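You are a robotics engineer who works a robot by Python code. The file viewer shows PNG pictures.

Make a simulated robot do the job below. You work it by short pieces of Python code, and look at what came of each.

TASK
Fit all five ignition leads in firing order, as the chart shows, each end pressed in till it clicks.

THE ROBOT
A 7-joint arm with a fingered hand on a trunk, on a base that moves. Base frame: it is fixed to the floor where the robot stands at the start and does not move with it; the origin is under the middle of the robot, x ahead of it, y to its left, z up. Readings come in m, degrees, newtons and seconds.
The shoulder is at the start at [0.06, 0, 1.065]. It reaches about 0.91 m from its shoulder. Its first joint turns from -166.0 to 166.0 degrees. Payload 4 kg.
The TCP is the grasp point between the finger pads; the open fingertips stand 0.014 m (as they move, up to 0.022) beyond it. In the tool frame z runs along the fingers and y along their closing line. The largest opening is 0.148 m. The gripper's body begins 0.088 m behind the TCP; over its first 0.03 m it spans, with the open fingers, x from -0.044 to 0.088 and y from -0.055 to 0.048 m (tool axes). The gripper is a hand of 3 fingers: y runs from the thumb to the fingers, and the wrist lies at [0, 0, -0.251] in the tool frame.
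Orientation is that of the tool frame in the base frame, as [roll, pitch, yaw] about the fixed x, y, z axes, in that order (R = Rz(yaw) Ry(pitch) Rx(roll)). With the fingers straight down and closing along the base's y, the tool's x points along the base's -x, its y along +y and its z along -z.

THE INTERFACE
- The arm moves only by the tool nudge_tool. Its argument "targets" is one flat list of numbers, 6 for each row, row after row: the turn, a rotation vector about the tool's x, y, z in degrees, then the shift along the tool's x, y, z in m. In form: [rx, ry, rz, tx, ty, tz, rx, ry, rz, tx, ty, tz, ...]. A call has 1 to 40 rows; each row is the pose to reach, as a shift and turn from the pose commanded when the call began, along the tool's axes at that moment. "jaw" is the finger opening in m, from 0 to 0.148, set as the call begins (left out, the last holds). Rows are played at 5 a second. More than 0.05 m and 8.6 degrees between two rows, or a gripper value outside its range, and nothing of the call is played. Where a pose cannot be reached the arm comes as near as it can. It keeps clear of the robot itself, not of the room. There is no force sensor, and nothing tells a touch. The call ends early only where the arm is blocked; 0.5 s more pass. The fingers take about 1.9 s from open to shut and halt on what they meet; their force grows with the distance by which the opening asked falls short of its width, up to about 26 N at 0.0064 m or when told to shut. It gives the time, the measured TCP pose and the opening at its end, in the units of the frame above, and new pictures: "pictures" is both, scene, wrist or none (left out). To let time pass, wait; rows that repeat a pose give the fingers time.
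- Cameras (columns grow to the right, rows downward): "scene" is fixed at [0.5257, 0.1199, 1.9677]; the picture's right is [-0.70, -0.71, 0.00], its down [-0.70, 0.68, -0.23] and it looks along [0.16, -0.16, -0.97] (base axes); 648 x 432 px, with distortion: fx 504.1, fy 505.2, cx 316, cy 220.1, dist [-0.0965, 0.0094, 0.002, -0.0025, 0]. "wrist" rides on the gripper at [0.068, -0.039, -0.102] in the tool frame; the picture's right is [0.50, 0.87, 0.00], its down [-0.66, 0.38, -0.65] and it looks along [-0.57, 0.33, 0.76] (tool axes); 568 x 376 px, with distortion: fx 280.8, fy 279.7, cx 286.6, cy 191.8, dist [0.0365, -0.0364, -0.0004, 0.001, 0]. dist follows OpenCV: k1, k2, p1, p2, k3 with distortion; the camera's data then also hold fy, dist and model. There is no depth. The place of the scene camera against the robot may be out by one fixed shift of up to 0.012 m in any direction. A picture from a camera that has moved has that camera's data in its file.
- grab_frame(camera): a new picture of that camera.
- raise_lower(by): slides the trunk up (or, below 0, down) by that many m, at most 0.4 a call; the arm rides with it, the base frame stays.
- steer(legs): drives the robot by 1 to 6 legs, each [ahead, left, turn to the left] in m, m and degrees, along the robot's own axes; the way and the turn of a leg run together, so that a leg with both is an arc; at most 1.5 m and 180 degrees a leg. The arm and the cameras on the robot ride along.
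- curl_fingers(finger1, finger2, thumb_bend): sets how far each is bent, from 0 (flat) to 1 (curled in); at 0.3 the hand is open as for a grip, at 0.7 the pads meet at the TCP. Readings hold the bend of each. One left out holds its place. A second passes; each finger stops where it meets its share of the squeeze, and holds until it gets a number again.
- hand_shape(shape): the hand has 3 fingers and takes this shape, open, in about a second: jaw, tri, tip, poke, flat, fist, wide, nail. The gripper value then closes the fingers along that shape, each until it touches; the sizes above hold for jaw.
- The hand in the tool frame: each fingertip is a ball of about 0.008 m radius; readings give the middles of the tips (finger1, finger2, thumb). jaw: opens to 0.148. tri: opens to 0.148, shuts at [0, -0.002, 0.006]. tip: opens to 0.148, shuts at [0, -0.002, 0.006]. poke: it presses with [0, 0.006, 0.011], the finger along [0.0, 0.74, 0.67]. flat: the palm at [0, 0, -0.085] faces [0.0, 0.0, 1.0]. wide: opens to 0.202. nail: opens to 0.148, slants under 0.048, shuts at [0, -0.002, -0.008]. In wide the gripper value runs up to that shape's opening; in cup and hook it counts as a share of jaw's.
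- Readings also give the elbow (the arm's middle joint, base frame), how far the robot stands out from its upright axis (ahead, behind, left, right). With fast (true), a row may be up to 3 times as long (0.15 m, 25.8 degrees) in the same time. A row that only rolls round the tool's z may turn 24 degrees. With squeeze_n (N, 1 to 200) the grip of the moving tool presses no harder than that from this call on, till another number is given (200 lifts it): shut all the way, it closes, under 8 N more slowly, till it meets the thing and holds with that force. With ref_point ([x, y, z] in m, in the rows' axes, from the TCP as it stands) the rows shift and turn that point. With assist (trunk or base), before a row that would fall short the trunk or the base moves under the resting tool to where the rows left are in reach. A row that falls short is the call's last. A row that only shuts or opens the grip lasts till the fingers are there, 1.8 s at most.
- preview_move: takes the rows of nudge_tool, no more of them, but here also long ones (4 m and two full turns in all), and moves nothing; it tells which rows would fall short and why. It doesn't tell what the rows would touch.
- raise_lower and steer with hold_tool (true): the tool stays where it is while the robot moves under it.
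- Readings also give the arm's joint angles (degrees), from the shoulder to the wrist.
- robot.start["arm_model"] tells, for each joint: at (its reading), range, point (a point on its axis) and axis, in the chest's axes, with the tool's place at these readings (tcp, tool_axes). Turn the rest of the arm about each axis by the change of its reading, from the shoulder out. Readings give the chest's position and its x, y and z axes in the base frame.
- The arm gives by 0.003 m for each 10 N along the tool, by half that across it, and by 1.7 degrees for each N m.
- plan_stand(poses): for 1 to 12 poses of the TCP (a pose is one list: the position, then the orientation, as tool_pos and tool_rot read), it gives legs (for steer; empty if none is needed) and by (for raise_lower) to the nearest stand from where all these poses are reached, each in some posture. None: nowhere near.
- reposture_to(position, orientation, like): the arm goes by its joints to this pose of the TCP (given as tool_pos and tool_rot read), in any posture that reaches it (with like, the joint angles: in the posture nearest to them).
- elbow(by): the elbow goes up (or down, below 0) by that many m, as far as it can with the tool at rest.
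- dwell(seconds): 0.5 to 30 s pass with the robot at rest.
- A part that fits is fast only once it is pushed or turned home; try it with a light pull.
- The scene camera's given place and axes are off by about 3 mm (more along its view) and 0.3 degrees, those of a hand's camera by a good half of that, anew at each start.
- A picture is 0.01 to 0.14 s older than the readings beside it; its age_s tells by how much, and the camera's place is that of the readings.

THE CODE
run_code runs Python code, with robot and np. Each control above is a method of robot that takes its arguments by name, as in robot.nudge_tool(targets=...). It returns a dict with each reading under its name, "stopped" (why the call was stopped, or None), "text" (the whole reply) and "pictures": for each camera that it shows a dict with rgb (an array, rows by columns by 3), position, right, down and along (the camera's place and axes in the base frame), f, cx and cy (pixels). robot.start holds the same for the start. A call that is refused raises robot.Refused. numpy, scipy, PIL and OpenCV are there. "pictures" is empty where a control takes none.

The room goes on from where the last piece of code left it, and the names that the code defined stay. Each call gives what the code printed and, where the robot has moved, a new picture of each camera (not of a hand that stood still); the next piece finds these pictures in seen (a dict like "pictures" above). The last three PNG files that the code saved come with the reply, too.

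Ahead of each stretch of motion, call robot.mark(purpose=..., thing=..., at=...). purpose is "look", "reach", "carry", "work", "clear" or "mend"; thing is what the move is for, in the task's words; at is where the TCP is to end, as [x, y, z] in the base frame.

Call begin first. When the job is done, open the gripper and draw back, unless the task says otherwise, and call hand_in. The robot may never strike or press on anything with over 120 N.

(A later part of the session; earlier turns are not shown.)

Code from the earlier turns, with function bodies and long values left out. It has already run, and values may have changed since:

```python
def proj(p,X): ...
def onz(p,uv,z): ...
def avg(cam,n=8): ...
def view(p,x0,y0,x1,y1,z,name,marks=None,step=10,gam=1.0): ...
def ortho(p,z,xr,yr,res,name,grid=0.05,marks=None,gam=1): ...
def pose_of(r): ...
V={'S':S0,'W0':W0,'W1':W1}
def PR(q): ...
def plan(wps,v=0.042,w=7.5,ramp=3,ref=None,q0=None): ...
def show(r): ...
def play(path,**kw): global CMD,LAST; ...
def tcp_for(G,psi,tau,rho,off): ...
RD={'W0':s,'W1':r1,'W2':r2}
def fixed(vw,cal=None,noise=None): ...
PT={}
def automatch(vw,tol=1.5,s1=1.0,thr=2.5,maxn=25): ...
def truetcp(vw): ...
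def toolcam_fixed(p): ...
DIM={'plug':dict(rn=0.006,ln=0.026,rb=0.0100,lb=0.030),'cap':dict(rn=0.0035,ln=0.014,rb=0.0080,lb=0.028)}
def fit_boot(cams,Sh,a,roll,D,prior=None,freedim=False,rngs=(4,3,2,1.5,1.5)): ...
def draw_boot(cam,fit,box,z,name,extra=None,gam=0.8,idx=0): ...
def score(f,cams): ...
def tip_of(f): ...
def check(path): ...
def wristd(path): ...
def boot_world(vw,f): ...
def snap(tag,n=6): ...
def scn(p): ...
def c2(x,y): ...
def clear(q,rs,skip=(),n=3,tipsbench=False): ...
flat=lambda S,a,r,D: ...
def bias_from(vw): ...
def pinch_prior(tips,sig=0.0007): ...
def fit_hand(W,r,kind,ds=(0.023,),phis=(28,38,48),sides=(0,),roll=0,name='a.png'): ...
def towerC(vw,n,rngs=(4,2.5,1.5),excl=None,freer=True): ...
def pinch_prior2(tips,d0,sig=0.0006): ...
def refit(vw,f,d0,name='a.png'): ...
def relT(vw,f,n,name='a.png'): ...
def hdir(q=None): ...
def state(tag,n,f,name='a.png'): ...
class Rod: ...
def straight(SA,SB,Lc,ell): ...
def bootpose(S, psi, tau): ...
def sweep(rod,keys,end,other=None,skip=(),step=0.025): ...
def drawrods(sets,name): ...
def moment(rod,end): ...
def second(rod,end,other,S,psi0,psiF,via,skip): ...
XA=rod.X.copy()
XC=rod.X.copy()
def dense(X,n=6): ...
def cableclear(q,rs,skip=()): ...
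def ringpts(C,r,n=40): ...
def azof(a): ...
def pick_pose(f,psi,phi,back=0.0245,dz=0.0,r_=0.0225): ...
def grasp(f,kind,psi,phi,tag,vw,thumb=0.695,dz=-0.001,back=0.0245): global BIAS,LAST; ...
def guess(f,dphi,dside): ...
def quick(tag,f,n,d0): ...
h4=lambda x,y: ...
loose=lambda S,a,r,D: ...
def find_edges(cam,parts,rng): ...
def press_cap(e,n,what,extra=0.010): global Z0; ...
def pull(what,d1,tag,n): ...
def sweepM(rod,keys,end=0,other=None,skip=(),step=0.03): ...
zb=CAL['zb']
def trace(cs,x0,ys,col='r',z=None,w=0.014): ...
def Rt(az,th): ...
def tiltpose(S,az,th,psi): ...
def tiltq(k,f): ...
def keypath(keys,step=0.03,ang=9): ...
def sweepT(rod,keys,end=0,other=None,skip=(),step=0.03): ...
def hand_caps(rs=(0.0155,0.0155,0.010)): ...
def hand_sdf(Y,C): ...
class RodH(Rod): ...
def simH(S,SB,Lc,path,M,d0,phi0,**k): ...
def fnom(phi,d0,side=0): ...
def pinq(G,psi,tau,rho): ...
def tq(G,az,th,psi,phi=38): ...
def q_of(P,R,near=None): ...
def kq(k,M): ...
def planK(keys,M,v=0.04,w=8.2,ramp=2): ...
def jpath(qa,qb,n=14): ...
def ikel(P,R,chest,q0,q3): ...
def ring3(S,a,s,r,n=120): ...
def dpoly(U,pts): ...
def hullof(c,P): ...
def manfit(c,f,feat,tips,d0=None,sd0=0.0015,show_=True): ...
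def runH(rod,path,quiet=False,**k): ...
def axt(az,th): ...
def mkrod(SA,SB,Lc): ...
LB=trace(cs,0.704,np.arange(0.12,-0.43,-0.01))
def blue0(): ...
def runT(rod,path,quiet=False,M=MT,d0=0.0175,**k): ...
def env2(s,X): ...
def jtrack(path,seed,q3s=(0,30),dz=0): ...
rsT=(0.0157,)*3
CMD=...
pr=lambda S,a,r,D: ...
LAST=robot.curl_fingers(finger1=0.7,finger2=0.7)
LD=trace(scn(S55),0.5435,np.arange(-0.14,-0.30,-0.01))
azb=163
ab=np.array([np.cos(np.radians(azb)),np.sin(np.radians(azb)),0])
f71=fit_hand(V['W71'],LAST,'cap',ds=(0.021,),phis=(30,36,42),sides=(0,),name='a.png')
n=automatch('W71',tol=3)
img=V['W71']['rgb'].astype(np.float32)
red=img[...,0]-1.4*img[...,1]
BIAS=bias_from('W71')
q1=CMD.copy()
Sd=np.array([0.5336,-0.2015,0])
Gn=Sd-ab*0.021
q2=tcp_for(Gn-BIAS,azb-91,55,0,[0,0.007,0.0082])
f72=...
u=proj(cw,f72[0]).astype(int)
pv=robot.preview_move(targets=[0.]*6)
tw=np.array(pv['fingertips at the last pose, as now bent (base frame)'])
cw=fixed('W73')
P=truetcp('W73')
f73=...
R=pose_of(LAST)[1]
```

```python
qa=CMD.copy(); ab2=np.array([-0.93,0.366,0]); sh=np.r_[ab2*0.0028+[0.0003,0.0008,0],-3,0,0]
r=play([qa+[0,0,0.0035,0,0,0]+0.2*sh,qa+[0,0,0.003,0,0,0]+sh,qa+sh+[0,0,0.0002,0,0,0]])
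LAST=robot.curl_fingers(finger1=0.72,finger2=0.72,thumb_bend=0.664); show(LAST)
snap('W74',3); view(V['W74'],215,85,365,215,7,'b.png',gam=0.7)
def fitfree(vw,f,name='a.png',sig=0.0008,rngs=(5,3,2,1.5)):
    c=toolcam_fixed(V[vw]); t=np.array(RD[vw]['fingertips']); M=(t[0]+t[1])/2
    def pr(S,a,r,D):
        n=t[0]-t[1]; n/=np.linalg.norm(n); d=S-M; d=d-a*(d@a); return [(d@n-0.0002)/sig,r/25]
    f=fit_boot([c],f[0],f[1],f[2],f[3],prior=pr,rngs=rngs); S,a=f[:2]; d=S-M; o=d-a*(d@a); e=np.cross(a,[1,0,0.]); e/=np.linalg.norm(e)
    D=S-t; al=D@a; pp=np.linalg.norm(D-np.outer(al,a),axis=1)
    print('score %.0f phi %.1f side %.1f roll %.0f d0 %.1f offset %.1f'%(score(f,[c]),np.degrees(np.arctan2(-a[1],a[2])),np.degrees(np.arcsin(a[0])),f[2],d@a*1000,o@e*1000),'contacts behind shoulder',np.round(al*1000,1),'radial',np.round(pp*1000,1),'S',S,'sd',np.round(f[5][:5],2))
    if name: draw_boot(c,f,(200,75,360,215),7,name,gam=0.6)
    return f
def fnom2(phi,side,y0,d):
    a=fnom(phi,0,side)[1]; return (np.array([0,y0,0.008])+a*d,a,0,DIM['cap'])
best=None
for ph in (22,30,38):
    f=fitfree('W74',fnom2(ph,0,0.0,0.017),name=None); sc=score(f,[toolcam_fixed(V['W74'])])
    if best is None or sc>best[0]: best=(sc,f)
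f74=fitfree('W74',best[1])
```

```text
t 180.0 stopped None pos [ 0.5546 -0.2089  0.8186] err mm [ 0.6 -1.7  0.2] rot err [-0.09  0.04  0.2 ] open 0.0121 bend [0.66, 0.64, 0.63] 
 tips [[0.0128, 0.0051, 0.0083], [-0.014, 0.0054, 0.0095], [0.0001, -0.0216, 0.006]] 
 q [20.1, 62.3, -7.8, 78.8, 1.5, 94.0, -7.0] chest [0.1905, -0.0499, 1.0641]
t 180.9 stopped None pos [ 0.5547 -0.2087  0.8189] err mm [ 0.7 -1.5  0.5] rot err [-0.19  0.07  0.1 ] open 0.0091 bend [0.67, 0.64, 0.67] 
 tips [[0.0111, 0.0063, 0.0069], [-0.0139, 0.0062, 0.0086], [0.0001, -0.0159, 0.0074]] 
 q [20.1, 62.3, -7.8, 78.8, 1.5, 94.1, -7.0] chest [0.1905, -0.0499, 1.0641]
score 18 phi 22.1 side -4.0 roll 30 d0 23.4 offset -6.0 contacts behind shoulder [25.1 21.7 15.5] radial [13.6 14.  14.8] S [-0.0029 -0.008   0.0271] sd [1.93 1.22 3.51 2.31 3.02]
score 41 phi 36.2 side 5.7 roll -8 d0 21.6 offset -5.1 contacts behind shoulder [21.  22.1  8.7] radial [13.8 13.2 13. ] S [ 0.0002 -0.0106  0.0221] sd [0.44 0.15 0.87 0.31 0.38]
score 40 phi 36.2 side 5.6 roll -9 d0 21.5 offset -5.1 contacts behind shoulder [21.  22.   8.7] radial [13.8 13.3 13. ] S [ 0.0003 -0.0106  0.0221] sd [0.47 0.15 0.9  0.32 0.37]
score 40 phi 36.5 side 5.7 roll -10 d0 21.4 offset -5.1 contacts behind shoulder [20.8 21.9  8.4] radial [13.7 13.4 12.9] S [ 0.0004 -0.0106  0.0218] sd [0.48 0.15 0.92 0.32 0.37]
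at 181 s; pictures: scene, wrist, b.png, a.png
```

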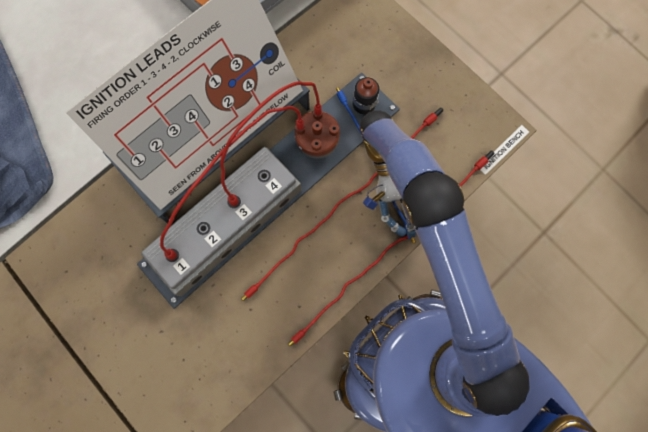

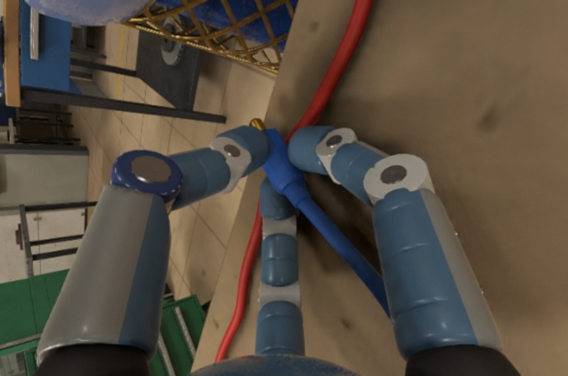

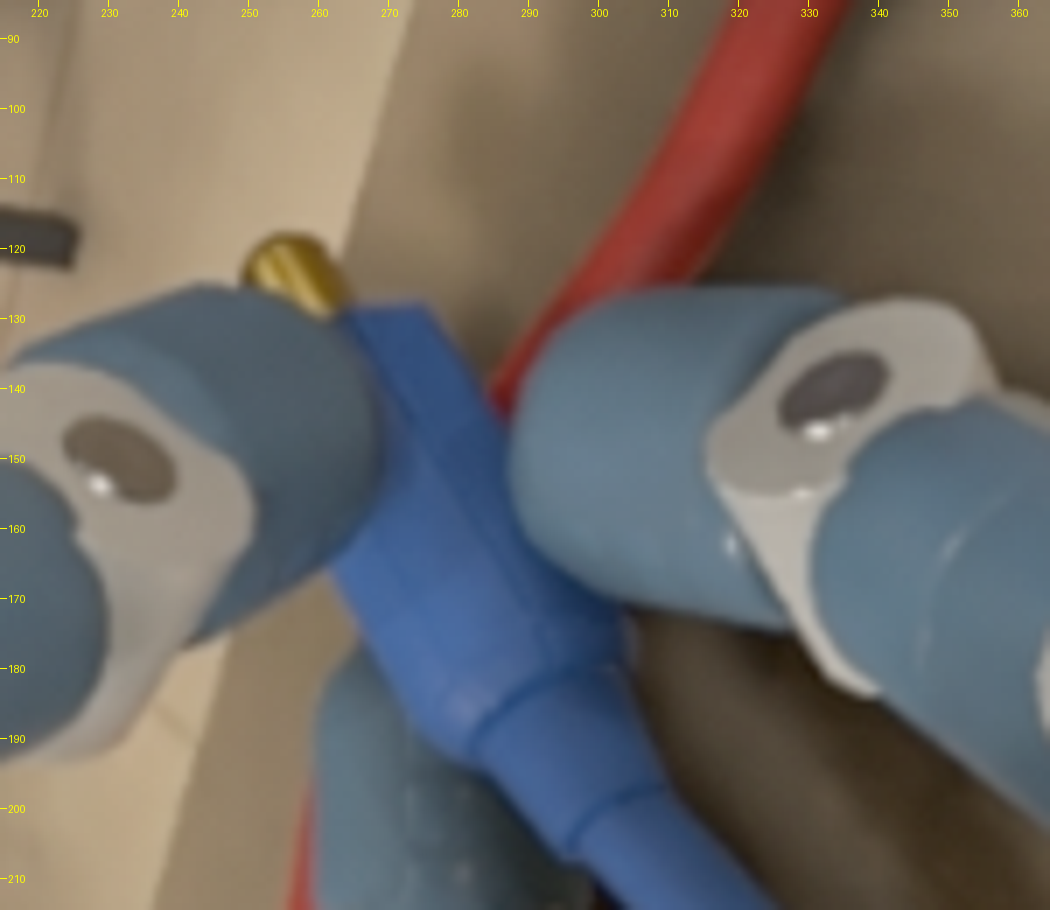

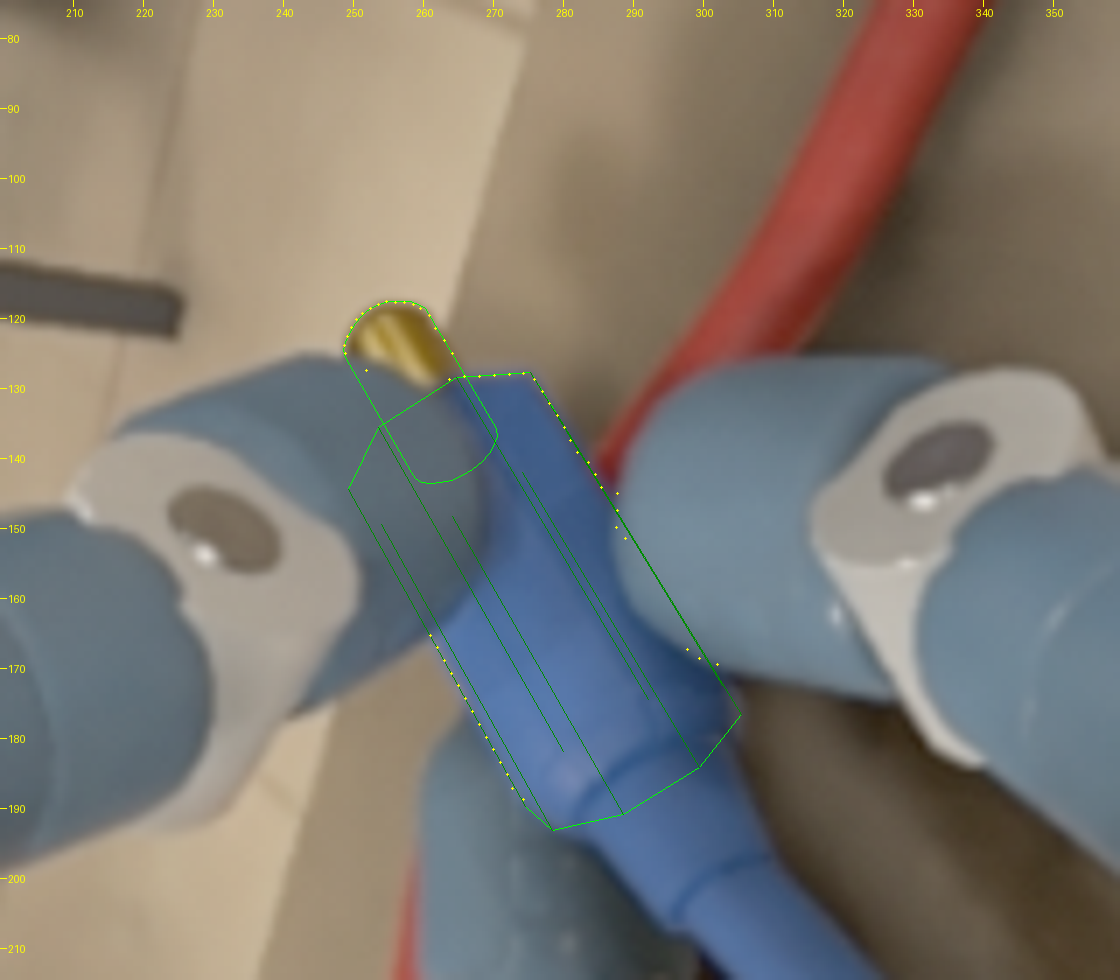

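```python
S74=avg('scene',6); cs=scn(S74); print(onz(cs,(338.5,90),zb+0.012),onz(cs,(352,110),zb+0.01))
MT=np.array([-0.001,0.0,0.0075]); P,R=PR(CMD); G=P+R@MT; print(G,CMD)
pts=np.array([[0.5335,-0.2025,0.816],[0.573,-0.217,0.8125],[0.70,-0.26,0.812],[0.83,-0.315,0.811],[0.912,-0.36,0.812]]); sL=np.r_[0,np.cumsum(np.linalg.norm(np.diff(pts,axis=0),axis=1))]; print(sL[-1])
K2=[[*G,CMD[3]-90,90,CMD[3],90-CMD[4]],[0.548,-0.195,0.838,-24,92,66,31],[0.565,-0.08,0.85,-42,98,56,28],[0.595,0.02,0.877,-56,99,80,26],[0.622,0.045,0.922,-64,82,122,26],[0.66,0.01,0.99,-76,45,130,31],[0.705,-0.09,1.05,-100,14,105,46],[0.78,-0.225,1.04,-110,-4,84,52],[0.832,-0.212,0.985,-110,-8,80,46]]
pb=planK(K2,MT); print(len(pb),wristd(pb)); check(pb)
print(sorted([clear(q,rsT,n=1)[0] for q in pb[1:]])[:4],sorted([clear(q,rsT,skip=('bench',),n=1)[0] for q in pb])[:3],sorted([cableclear(q,rsT)[0] for q in pb])[:2])
rod=blue0(); H=runT(rod,np.r_[[CMD],pb],tripod=0.105,mu_h=0.3)
drawrods([(h,(150,150,230),1) for h in H]+[(H[-1],(0,0,255),3),(XA,(255,0,0),2),(XC,(255,0,0),2),(LB,(200,0,0),2),(LD,(200,0,0),2)],'a.png')
```

```text
[ 0.9168 -0.3449  0.8132] [ 0.8552 -0.3306  0.8112]
[ 0.5479 -0.2059  0.8141] [ 0.554  -0.2072  0.8184 69.     55.      0.    ]
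0.4110065398935525
33 [0.563 0.565 0.558 0.545 0.529 0.514 0.5   0.488 0.477 0.467 0.458 0.45  0.443 0.437 0.431 0.425 0.416 0.405 0.396 0.388 0.381 0.372 0.358 0.345
 0.334 0.328 0.33  0.34  0.354 0.372 0.397 0.42  0.432]
33 every row is in reach
[(22.7, 'bench', 'f22'), (23.0, 'bench', 'f22'), (23.4, 'bench', 'f22'), (23.8, 'bench', 'f22')] [(36.9, 't4', 'wrist'), (37.5, 't4', 'wrist'), (42.8, 't4', 'wrist')] [(29.9, 'C', 'f20'), (41.1, 'C', 'f20')]
0 [ 0.554 -0.207  0.818] [69. 55.  0.] phi 19 side 0 tilt 74 az -21 | cable az -22 [ 0.905 -0.347  0.806] [] 
1 [ 0.554 -0.202  0.834] [67. 59.  0.] phi 19 side 0 tilt 78 az -23 | cable az -22 [ 0.905 -0.347  0.806] [] 
2 [ 0.556 -0.174  0.846] [62. 64. -1.] phi 19 side 0 tilt 83 az -29 | cable az -27 [ 0.905 -0.347  0.806] [] 
3 [ 0.562 -0.135  0.849] [55. 67. -3.] phi 18 side 0 tilt 85 az -35 | cable az -32 [ 0.901 -0.347  0.806] [] 
4 [ 0.568 -0.096  0.851] [49. 70. -7.] phi 18 side 0 tilt 87 az -42 | cable az -38 [ 0.889 -0.343  0.806] ['palm'] [ -0.  45. -87.]
5 [ 0.575 -0.062  0.857] [ 43.  71. -12.] phi 18 side 1 tilt 89 az -48 | cable az -43 [ 0.875 -0.334  0.806] ['palm'] [ -1.  45. -87.]
6 [ 0.581 -0.038  0.861] [ 39.  72. -19.] phi 18 side 1 tilt 90 az -53 | cable az -46 [ 0.864 -0.326  0.806] ['palm'] [ -3.  45. -88.]
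7 [ 0.586 -0.019  0.866] [ 35.  73. -26.] phi 18 side 2 tilt 92 az -57 | cable az -49 [ 0.854 -0.319  0.806] ['palm'] [ -6.  45. -88.]
8 [ 0.591 -0.003  0.871] [ 31.  75. -34.] phi 18 side 3 tilt 93 az -61 | cable az -51 [ 0.847 -0.312  0.806] ['palm'] [ -8.  44. -88.]
9 [0.595 0.009 0.876] [ 27.  76. -41.] phi 17 side 4 tilt 95 az -64 | cable az -53 [ 0.841 -0.307  0.806] ['palm'] [-11.  44. -88.]
10 [0.6   0.016 0.882] [ 23.  78. -49.] phi 17 side 5 tilt 97 az -67 | cable az -54 [ 0.837 -0.303  0.806] ['palm'] [-13.  43. -88.]
11 [0.603 0.022 0.887] [ 20.  78. -56.] phi 16 side 6 tilt 98 az -70 | cable az -55 [ 0.834 -0.3    0.805] ['palm'] [-17.  42. -88.]
12 [0.606 0.026 0.892] [ 18.  78. -64.] phi 16 side 8 tilt 99 az -72 | cable az -56 [ 0.831 -0.297  0.805] [] 
13 [0.609 0.03  0.898] [ 18.  77. -72.] phi 15 side 9 tilt 99 az -73 | cable az -57 [ 0.828 -0.295  0.805] [] 
14 [0.612 0.033 0.904] [ 23.  71. -80.] phi 15 side 10 tilt 99 az -73 | cable az -58 [ 0.826 -0.293  0.805] ['f22', 'f23'] [-23.  30. -73.]
15 [0.615 0.036 0.911] [ 72.  20. -87.] phi 15 side 10 tilt 97 az -73 | cable az -59 [ 0.824 -0.291  0.804] ['f22', 'f23'] [-24.  30. -73.]
16 [0.62  0.038 0.92 ] [150. -60. -82.] phi 16 side 10 tilt 94 az -73 | cable az -60 [ 0.823 -0.29   0.804] ['f22', 'f23'] [-24.  30. -72.]
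17 [0.627 0.036 0.934] [153. -63. -74.] phi 16 side 9 tilt 88 az -74 | cable az -60 [ 0.822 -0.289  0.804] ['f22', 'f23'] [-25.  30. -72.]
18 [0.633 0.031 0.947] [149. -61. -66.] phi 17 side 9 tilt 82 az -75 | cable az -61 [ 0.821 -0.287  0.805] ['f22'] [-25.  31. -71.]
19 [0.64  0.025 0.961] [145. -59. -58.] phi 17 side 9 tilt 75 az -77 | cable az -62 [ 0.819 -0.285  0.805] ['f22'] [-26.  31. -70.]
20 [0.647 0.017 0.974] [142. -57. -50.] phi 18 side 9 tilt 68 az -79 | cable az -62 [ 0.813 -0.278  0.806] ['f22'] [-28.  32. -69.]
21 [0.654 0.008 0.989] [140. -55. -42.] phi 19 side 9 tilt 61 az -82 | cable az -64 [ 0.803 -0.266  0.806] ['f22'] [-32.  33. -71.]
22 [ 0.663 -0.004  1.004] [136. -54. -35.] phi 20 side 10 tilt 55 az -87 | cable az -65 [ 0.79  -0.255  0.807] ['f22'] [-34.  34. -69.]
23 [ 0.67 -0.02  1.02] [130. -53. -29.] phi 21 side 10 tilt 50 az -94 | cable az -70 [ 0.766 -0.245  0.808] ['f22'] [-35.  34. -67.]
24 [ 0.676 -0.037  1.034] [123. -53. -24.] phi 21 side 10 tilt 46 az -102 | cable az -79 [ 0.731 -0.253  0.817] ['f22'] [-36.  34. -67.]
25 [ 0.683 -0.056  1.046] [116. -53. -20.] phi 22 side 10 tilt 43 az -112 | cable az -90 [ 0.696 -0.278  0.838] ['f22'] [-36.  34. -66.]
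26 [ 0.693 -0.077  1.053] [109. -52. -15.] phi 22 side 10 tilt 40 az -122 | cable az -98 [ 0.673 -0.295  0.853] ['f22'] [-36.  34. -66.]
27 [ 0.706 -0.106  1.055] [103. -52. -10.] phi 22 side 11 tilt 36 az -132 | cable az -106 [ 0.655 -0.319  0.865] ['f22'] [-36.  34. -66.]
28 [ 0.72  -0.143  1.054] [ 97. -51.  -6.] phi 23 side 11 tilt 33 az -142 | cable az -115 [ 0.637 -0.345  0.872] ['f22'] [-36.  34. -66.]
29 [ 0.736 -0.18   1.052] [ 92. -51.  -3.] phi 23 side 11 tilt 31 az -152 | cable az -123 [ 0.627 -0.368  0.878] ['f22'] [-36.  34. -66.]
30 [ 0.757 -0.213  1.048] [ 87. -51.   1.] phi 23 side 11 tilt 29 az -162 | cable az -132 [ 0.62  -0.382  0.882] ['f22'] [-36.  34. -66.]
31 [ 0.79  -0.222  1.035] [ 82. -50.   5.] phi 24 side 11 tilt 27 az -173 | cable az -139 [ 0.634 -0.374  0.878] ['f22'] [-36.  34. -66.]
32 [ 0.815 -0.216  1.005] [ 81. -46.   7.] phi 23 side 11 tilt 23 az -178 | cable az -138 [ 0.661 -0.37   0.857] ['f22'] [-36.  34. -66.]
33 [ 0.827 -0.209  0.99 ] [ 80. -45.   8.] phi 23 side 11 tilt 21 az -180 | cable az -137 [ 0.678 -0.364  0.844] ['f22'] [-36.  34. -66.]
at 181 s; pictures: scene, wrist, a.png
```

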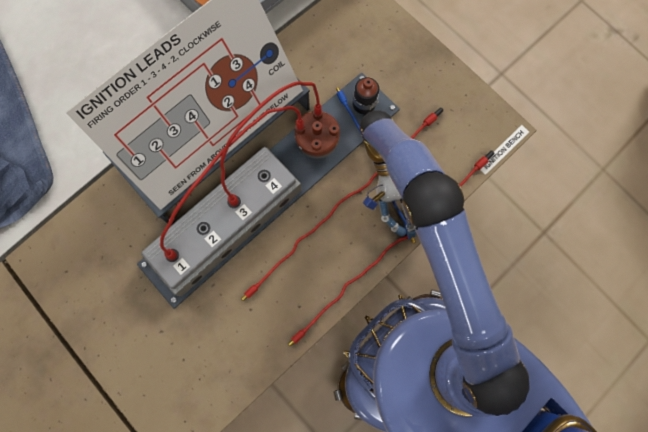

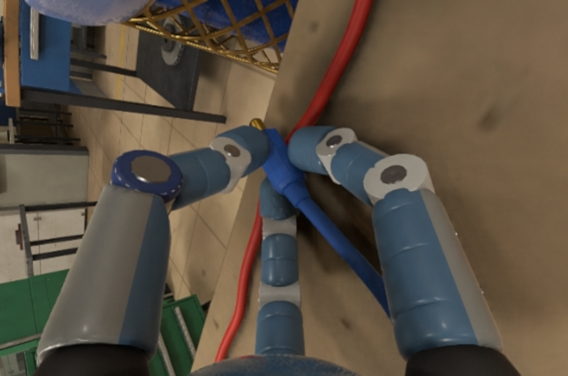

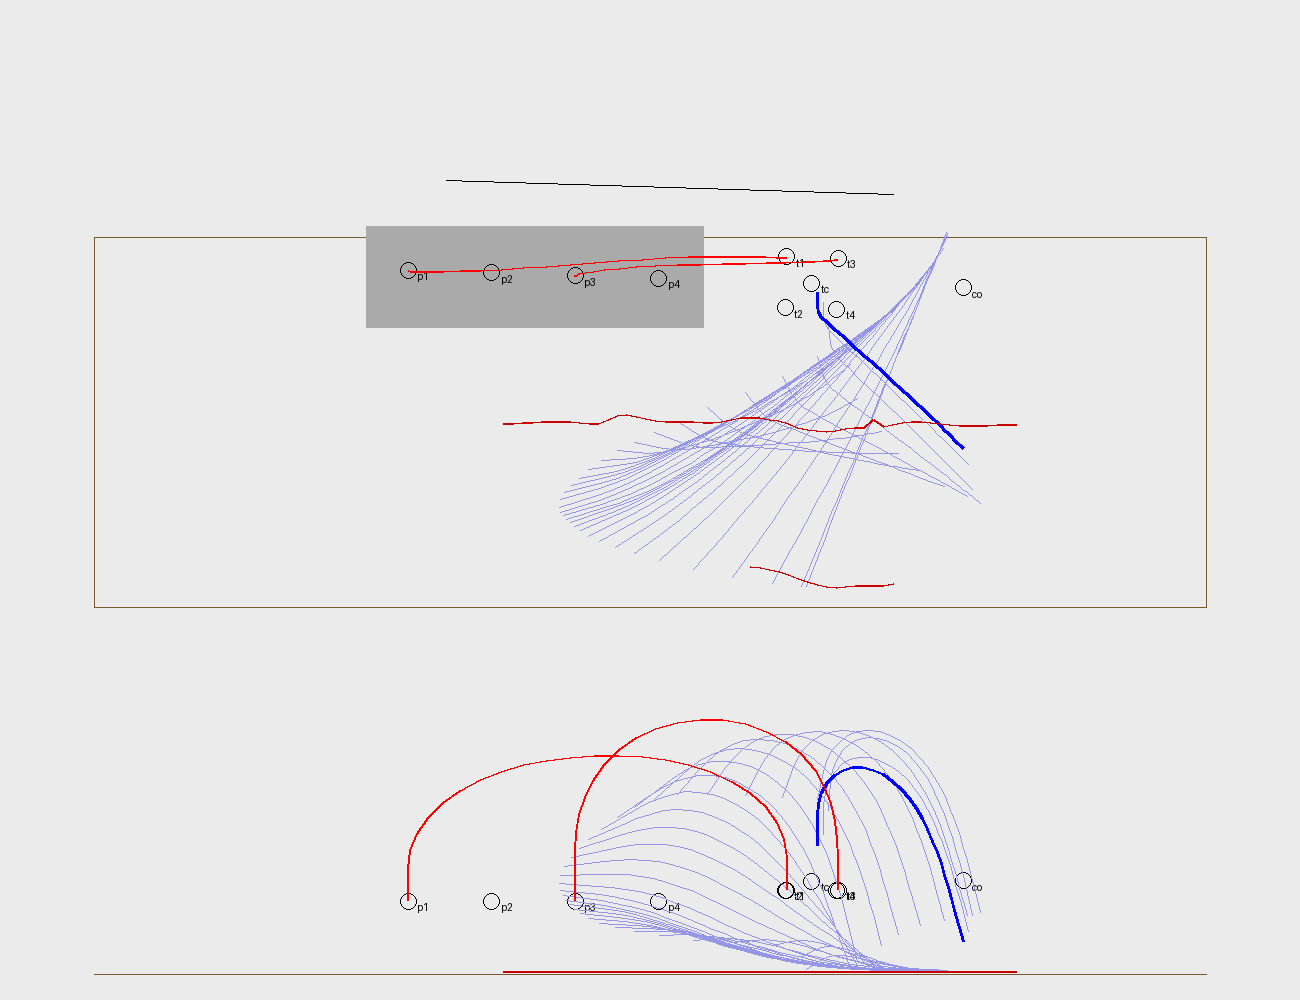

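```python
robot.mark(purpose='carry',thing='coil lead, cap end',at=[0.84,-0.204,0.962])
r=play(planK(K2[:3],MT))
snap('W75',2); best=None
for ph in (20,28,36):
    f=fitfree('W75',fnom2(ph,3,-0.001,0.017),name=None); sc=score(f,[toolcam_fixed(V['W75'])])
    if best is None or sc>best[0]: best=(sc,f)
f75=fitfree('W75',best[1])
```

```text
t 182.4 stopped None pos [ 0.5718 -0.0841  0.851 ] err mm [ 1.2  0.3 -1.7] rot err [-0.21  0.09  0.41] open 0.0087 bend [0.67, 0.64, 0.67] 
 tips [[0.0111, 0.0063, 0.0069], [-0.0146, 0.0067, 0.0104], [0.0004, -0.0147, 0.0076]] 
 q [21.4, 63.0, -2.2, 83.3, 23.1, 102.1, 3.2] chest [0.1906, -0.0499, 1.0641]
score 20 phi 25.5 side 8.6 roll 24 d0 19.1 offset -8.3 contacts behind shoulder [18.6 19.5 10.7] radial [15.4 15.4 11.4] S [ 0.0005 -0.0091  0.0222] sd [0.53 0.25 1.09 0.4  0.45]
score 34 phi 34.2 side 4.7 roll -5 d0 20.2 offset -5.5 contacts behind shoulder [20.5 20.   9.1] radial [13.3 14.9 12.6] S [ 0.0003 -0.0094  0.0222] sd [0.42 0.18 0.82 0.36 0.46]
score 35 phi 34.3 side 4.8 roll -5 d0 20.2 offset -5.6 contacts behind shoulder [20.4 19.9  8.9] radial [13.3 14.9 12.6] S [ 0.0003 -0.0094  0.0221] sd [0.41 0.18 0.82 0.35 0.46]
score 34 phi 34.3 side 4.8 roll -5 d0 20.2 offset -5.5 contacts behind shoulder [20.5 20.   9. ] radial [13.3 14.9 12.6] S [ 0.0003 -0.0094  0.0222] sd [0.41 0.18 0.82 0.35 0.45]
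at 182 s; pictures: scene, wrist, a.png
```

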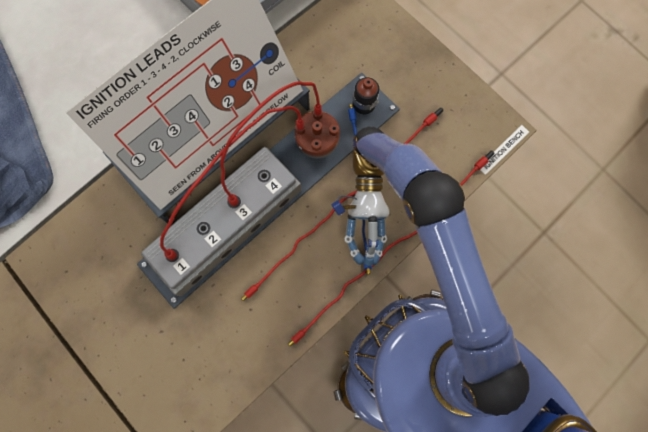

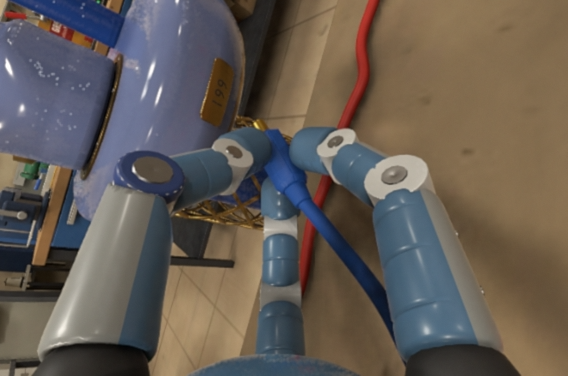

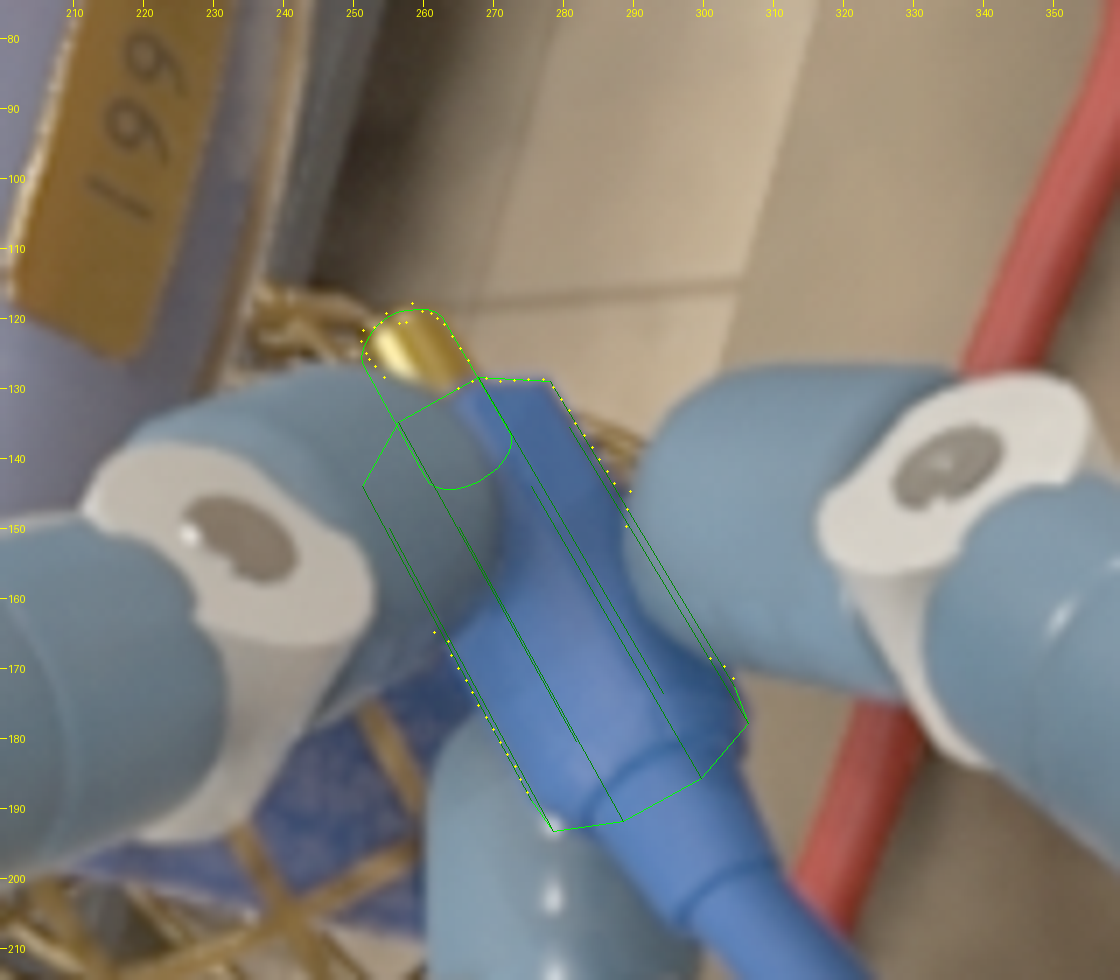

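```python
pth=planK(K2[2:6],MT); pv=check(pth)
if 'every row is in reach' in pv['text']:
    r=play(pth,pictures='both'); V['W76']=r['pictures']['wrist']; RD['W76']=r; S76=r['pictures']['scene']; best=None
    for ph,sd in ((20,8),(28,10),(34,14)):
        try: f=fitfree('W76',fnom2(ph,sd,-0.001,0.017),name=None)
        except Exception as ex: continue
        sc=score(f,[toolcam_fixed(V['W76'])])
        if best is None or sc>best[0]: best=(sc,f)
    f76=fitfree('W76',best[1]); view(S76,270,100,440,280,5,'b.png',step=20)
```

```text
18 every row is in reach
t 186.4 stopped None pos [0.6574 0.0041 0.9954] err mm [-0.   0.   1.4] rot err [-0.02 -0.06 -0.01] open 0.0075 bend [0.68, 0.64, 0.66] 
 tips [[0.0096, 0.004, 0.006], [-0.0145, 0.0075, 0.0092], [0.0, -0.0163, 0.0059]] 
 q [53.7, 27.8, 33.1, 122.9, 59.1, 60.4, -93.9] chest [0.1905, -0.05, 1.0641]
score 35 phi 20.5 side 12.8 roll 18 d0 21.2 offset -6.5 contacts behind shoulder [19.3 23.  14.6] radial [13.5 14.1 14.9] S [ 0.0014 -0.0076  0.0248] sd [0.42 0.18 0.9  0.31 0.27]
score 32 phi 20.1 side 13.3 roll 10 d0 20.1 offset -7.3 contacts behind shoulder [18.2 22.  13.7] radial [13.  15.2 14.1] S [ 0.0021 -0.0078  0.0235] sd [0.39 0.18 0.82 0.33 0.3 ]
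score 26 phi 37.3 side 24.0 roll 7 d0 20.8 offset -6.7 contacts behind shoulder [16.1 25.6  8.9] radial [13.  13.4 12. ] S [ 0.0049 -0.0114  0.0191] sd [0.44 0.19 0.89 0.49 0.47]
score 36 phi 20.5 side 12.8 roll 19 d0 21.2 offset -6.4 contacts behind shoulder [19.4 23.1 14.7] radial [13.5 14.  15. ] S [ 0.0014 -0.0076  0.0249] sd [0.42 0.18 0.88 0.31 0.27]
at 186 s; pictures: scene, wrist, a.png, b.png
```

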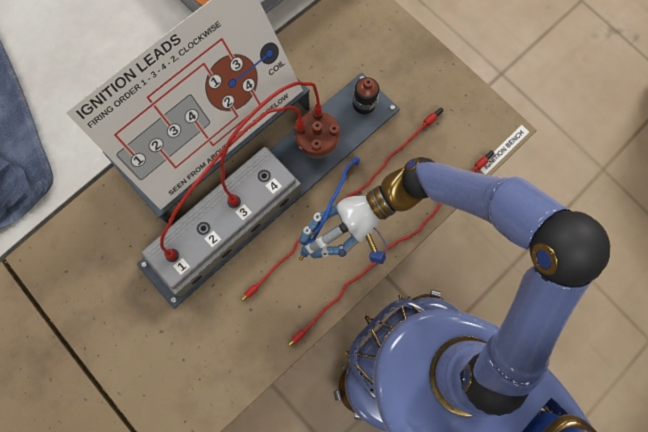

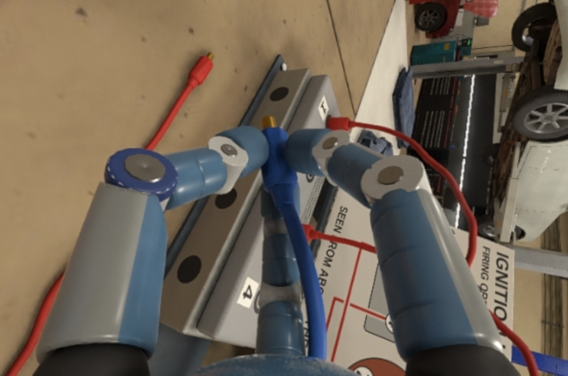

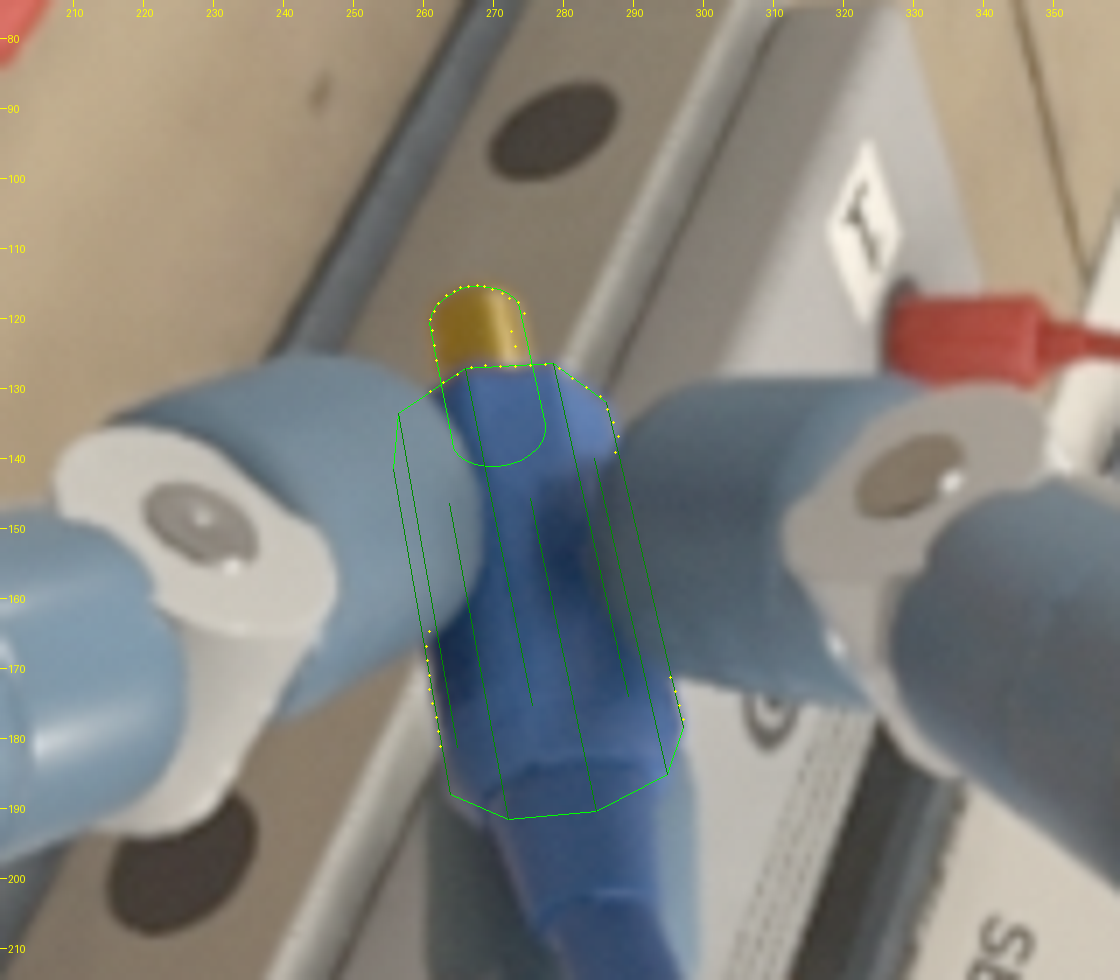

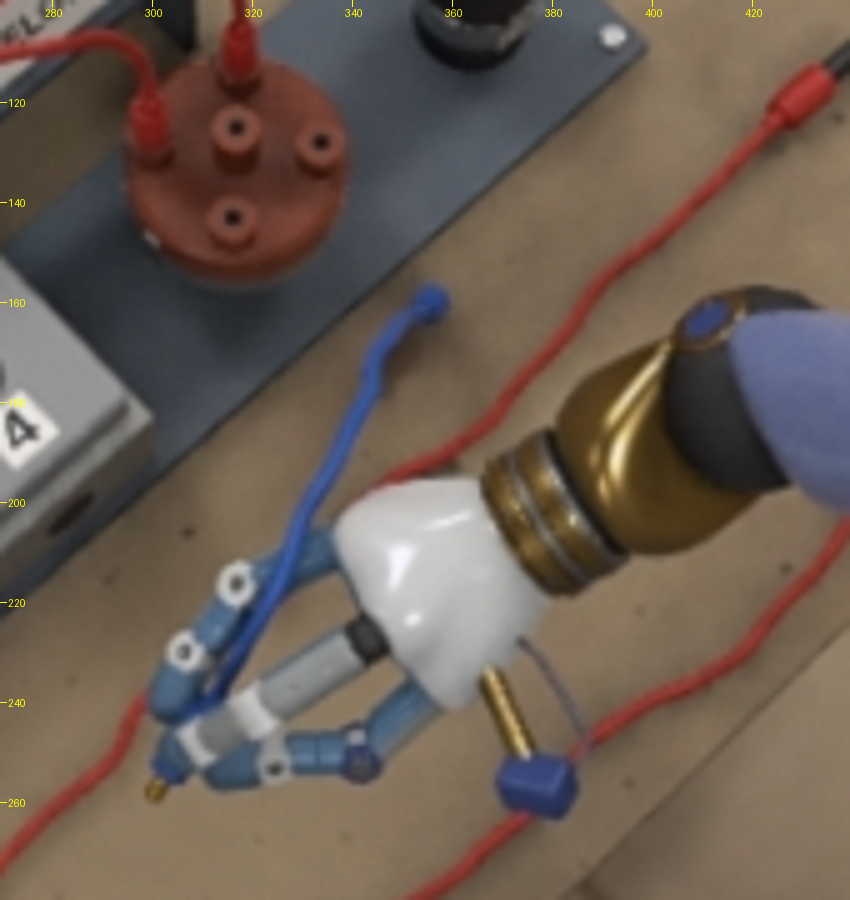

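```python
K3=[K2[5],K2[6],[0.775,-0.205,1.035,-110,-4,85,50],[0.836,-0.206,0.974,-110,-10,80,45]]
pth=planK(K3,MT,v=0.035,w=7.5,ramp=3); pv=check(pth); print(sorted([clear(q,rsT,n=1)[0] for q in pth])[:2],sorted([cableclear(q,rsT)[0] for q in pth])[:2])
P,R=PR(pth[-1]); print(P+R@tip_of(f76)-PT['tc'],R@f76[1])
if 'every row is in reach' in pv['text']:
    r=play(pth); snap('W77',2); S77=avg('scene',2)
    f77=fitfree('W77',f76,rngs=(6,4,2,1.5)); print(boot_world('W77',f77)); view(S77,280,80,440,220,5,'b.png',step=20)
```

```text
15 every row is in reach
[(31.3, 'boot t1', 'f10'), (41.8, 'boot t1', 'f10')] [(25.5, 'A', 'f10'), (33.2, 'A', 'f10')]
[-0.005  -0.0035  0.0211] [ 0.3825 -0.0005 -0.924 ]
t 193.7 stopped None pos [ 0.8298 -0.205   0.9792] err mm [-1.5 -1.8 -0. ] rot err [ 0.18 -0.39  0.21] open 0.008 bend [0.68, 0.64, 0.67] 
 tips [[0.0085, 0.0062, 0.0067], [-0.0145, 0.0075, 0.0092], [-0.0002, -0.0149, 0.006]] 
 q [40.6, 27.6, 34.0, 110.4, 89.4, -17.7, -107.0] chest [0.1906, -0.0499, 1.0641]
score 31 phi 20.8 side 14.8 roll 15 d0 20.7 offset -7.0 contacts behind shoulder [18.7 22.7 14.3] radial [12.9 13.9 14.1] S [ 0.0022 -0.0068  0.0242] sd [0.44 0.22 0.95 0.34 0.34]
(array([ 0.8481, -0.2083,  0.945 ]), array([ 0.3864,  0.039 , -0.9215]))
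at 194 s; pictures: scene, wrist, a.png, b.png
```

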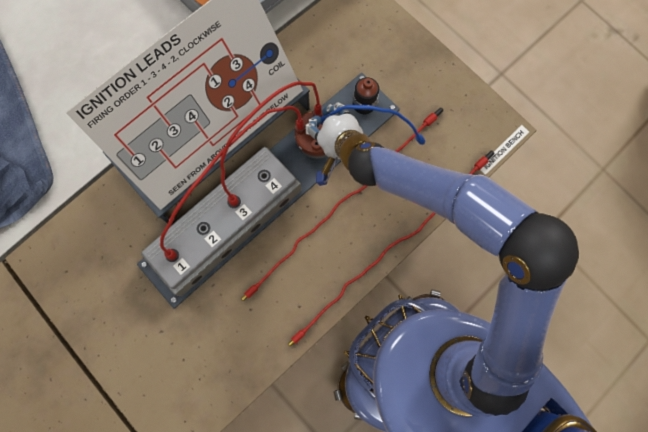

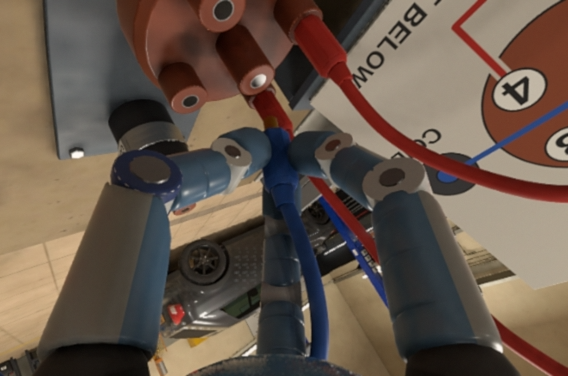

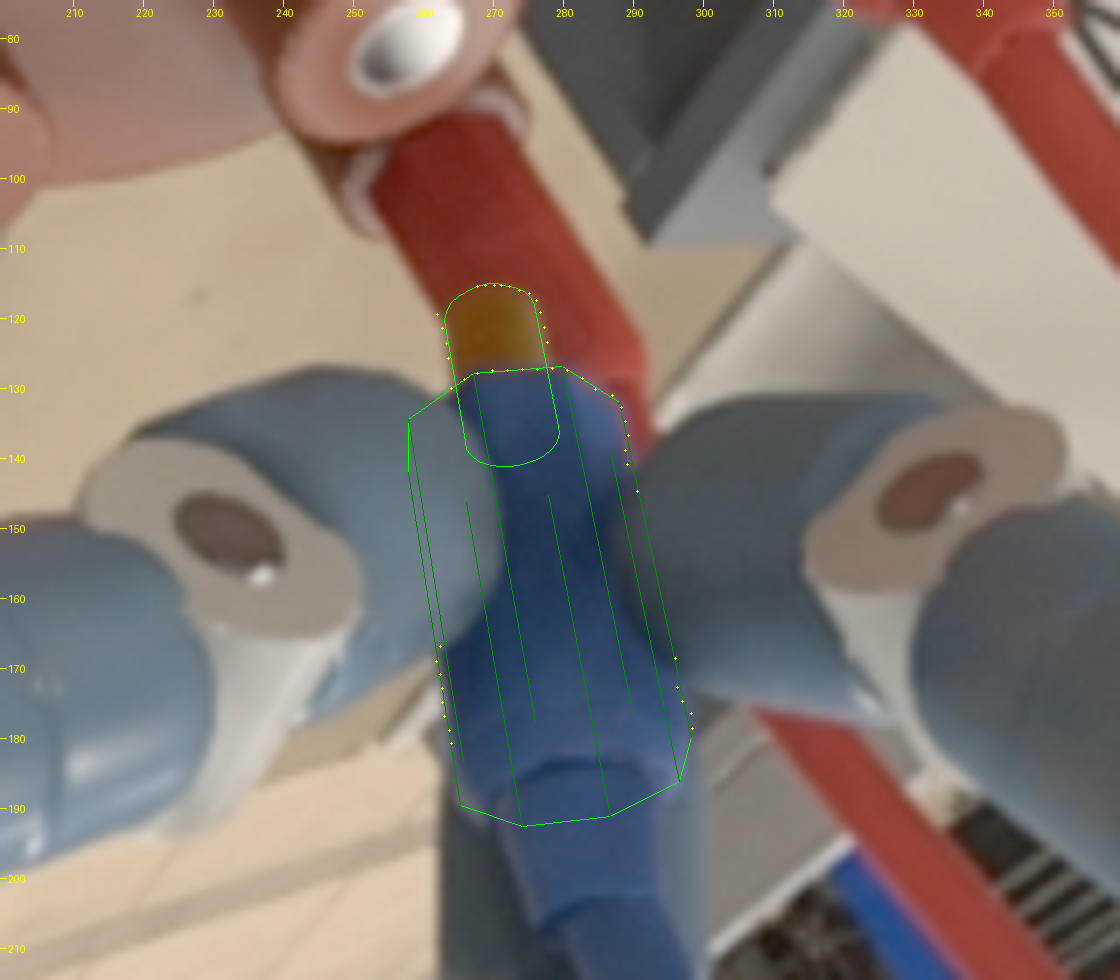

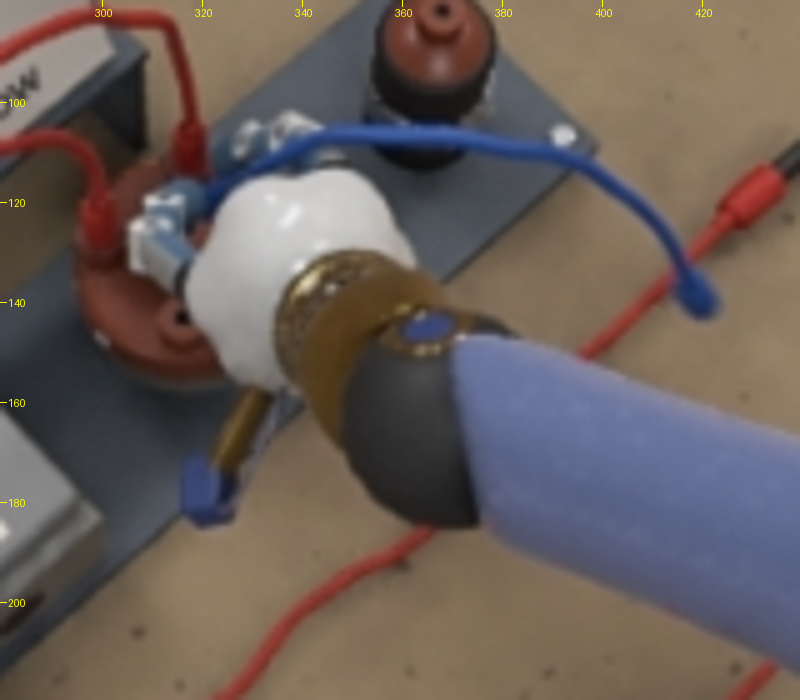

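```python
import inspect
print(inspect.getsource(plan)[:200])
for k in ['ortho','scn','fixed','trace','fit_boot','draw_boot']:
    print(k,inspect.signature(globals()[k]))
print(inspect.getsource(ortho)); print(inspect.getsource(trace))
w=avg('wrist',4); s=avg('scene',6)
view(w,0,0,568,376,2,'a.png',step=50,gam=0.7)
view(s,0,0,648,432,2,'b.png',step=50)
tp,ax=boot_world('W77',f77); print(tp-PT['tc'],ax)
view(V['W77'],220,70,360,210,7,'c.png',gam=0.7,marks=[proj(fixed('W77'),PT['tc']),proj(fixed('W77'),tp)])
```

```text
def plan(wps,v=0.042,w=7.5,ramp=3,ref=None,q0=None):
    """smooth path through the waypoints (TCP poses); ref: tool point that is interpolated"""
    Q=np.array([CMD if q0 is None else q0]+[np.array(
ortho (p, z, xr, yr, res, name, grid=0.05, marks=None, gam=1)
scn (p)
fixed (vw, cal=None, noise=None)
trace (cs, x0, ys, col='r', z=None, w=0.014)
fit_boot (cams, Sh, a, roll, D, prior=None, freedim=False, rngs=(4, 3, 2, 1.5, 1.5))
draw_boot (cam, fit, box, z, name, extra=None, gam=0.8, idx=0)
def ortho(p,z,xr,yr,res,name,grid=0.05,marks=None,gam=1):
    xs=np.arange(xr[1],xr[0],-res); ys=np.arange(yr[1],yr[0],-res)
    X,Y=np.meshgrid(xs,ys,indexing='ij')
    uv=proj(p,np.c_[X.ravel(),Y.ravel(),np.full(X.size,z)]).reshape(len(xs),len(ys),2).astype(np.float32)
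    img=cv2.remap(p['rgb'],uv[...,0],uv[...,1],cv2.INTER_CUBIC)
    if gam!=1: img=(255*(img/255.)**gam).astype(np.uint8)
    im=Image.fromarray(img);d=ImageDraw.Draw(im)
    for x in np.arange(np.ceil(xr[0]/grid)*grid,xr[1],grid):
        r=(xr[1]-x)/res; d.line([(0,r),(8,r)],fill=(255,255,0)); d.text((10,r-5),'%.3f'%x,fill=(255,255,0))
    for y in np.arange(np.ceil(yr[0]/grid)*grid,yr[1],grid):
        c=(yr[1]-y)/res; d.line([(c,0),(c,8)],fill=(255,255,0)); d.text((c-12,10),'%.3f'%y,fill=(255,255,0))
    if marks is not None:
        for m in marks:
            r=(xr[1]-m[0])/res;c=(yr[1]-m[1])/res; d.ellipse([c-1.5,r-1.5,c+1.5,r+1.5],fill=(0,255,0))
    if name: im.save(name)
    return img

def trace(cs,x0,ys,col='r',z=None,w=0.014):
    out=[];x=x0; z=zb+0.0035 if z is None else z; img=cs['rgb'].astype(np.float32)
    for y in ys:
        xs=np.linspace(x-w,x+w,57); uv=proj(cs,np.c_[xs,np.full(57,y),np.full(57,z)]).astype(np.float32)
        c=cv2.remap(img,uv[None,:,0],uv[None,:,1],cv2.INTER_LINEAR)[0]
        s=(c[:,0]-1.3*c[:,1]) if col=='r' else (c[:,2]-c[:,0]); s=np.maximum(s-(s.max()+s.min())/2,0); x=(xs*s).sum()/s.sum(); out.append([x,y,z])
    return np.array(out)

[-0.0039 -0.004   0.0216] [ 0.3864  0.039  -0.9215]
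at 198 s; pictures: a.png, b.png, c.png
```

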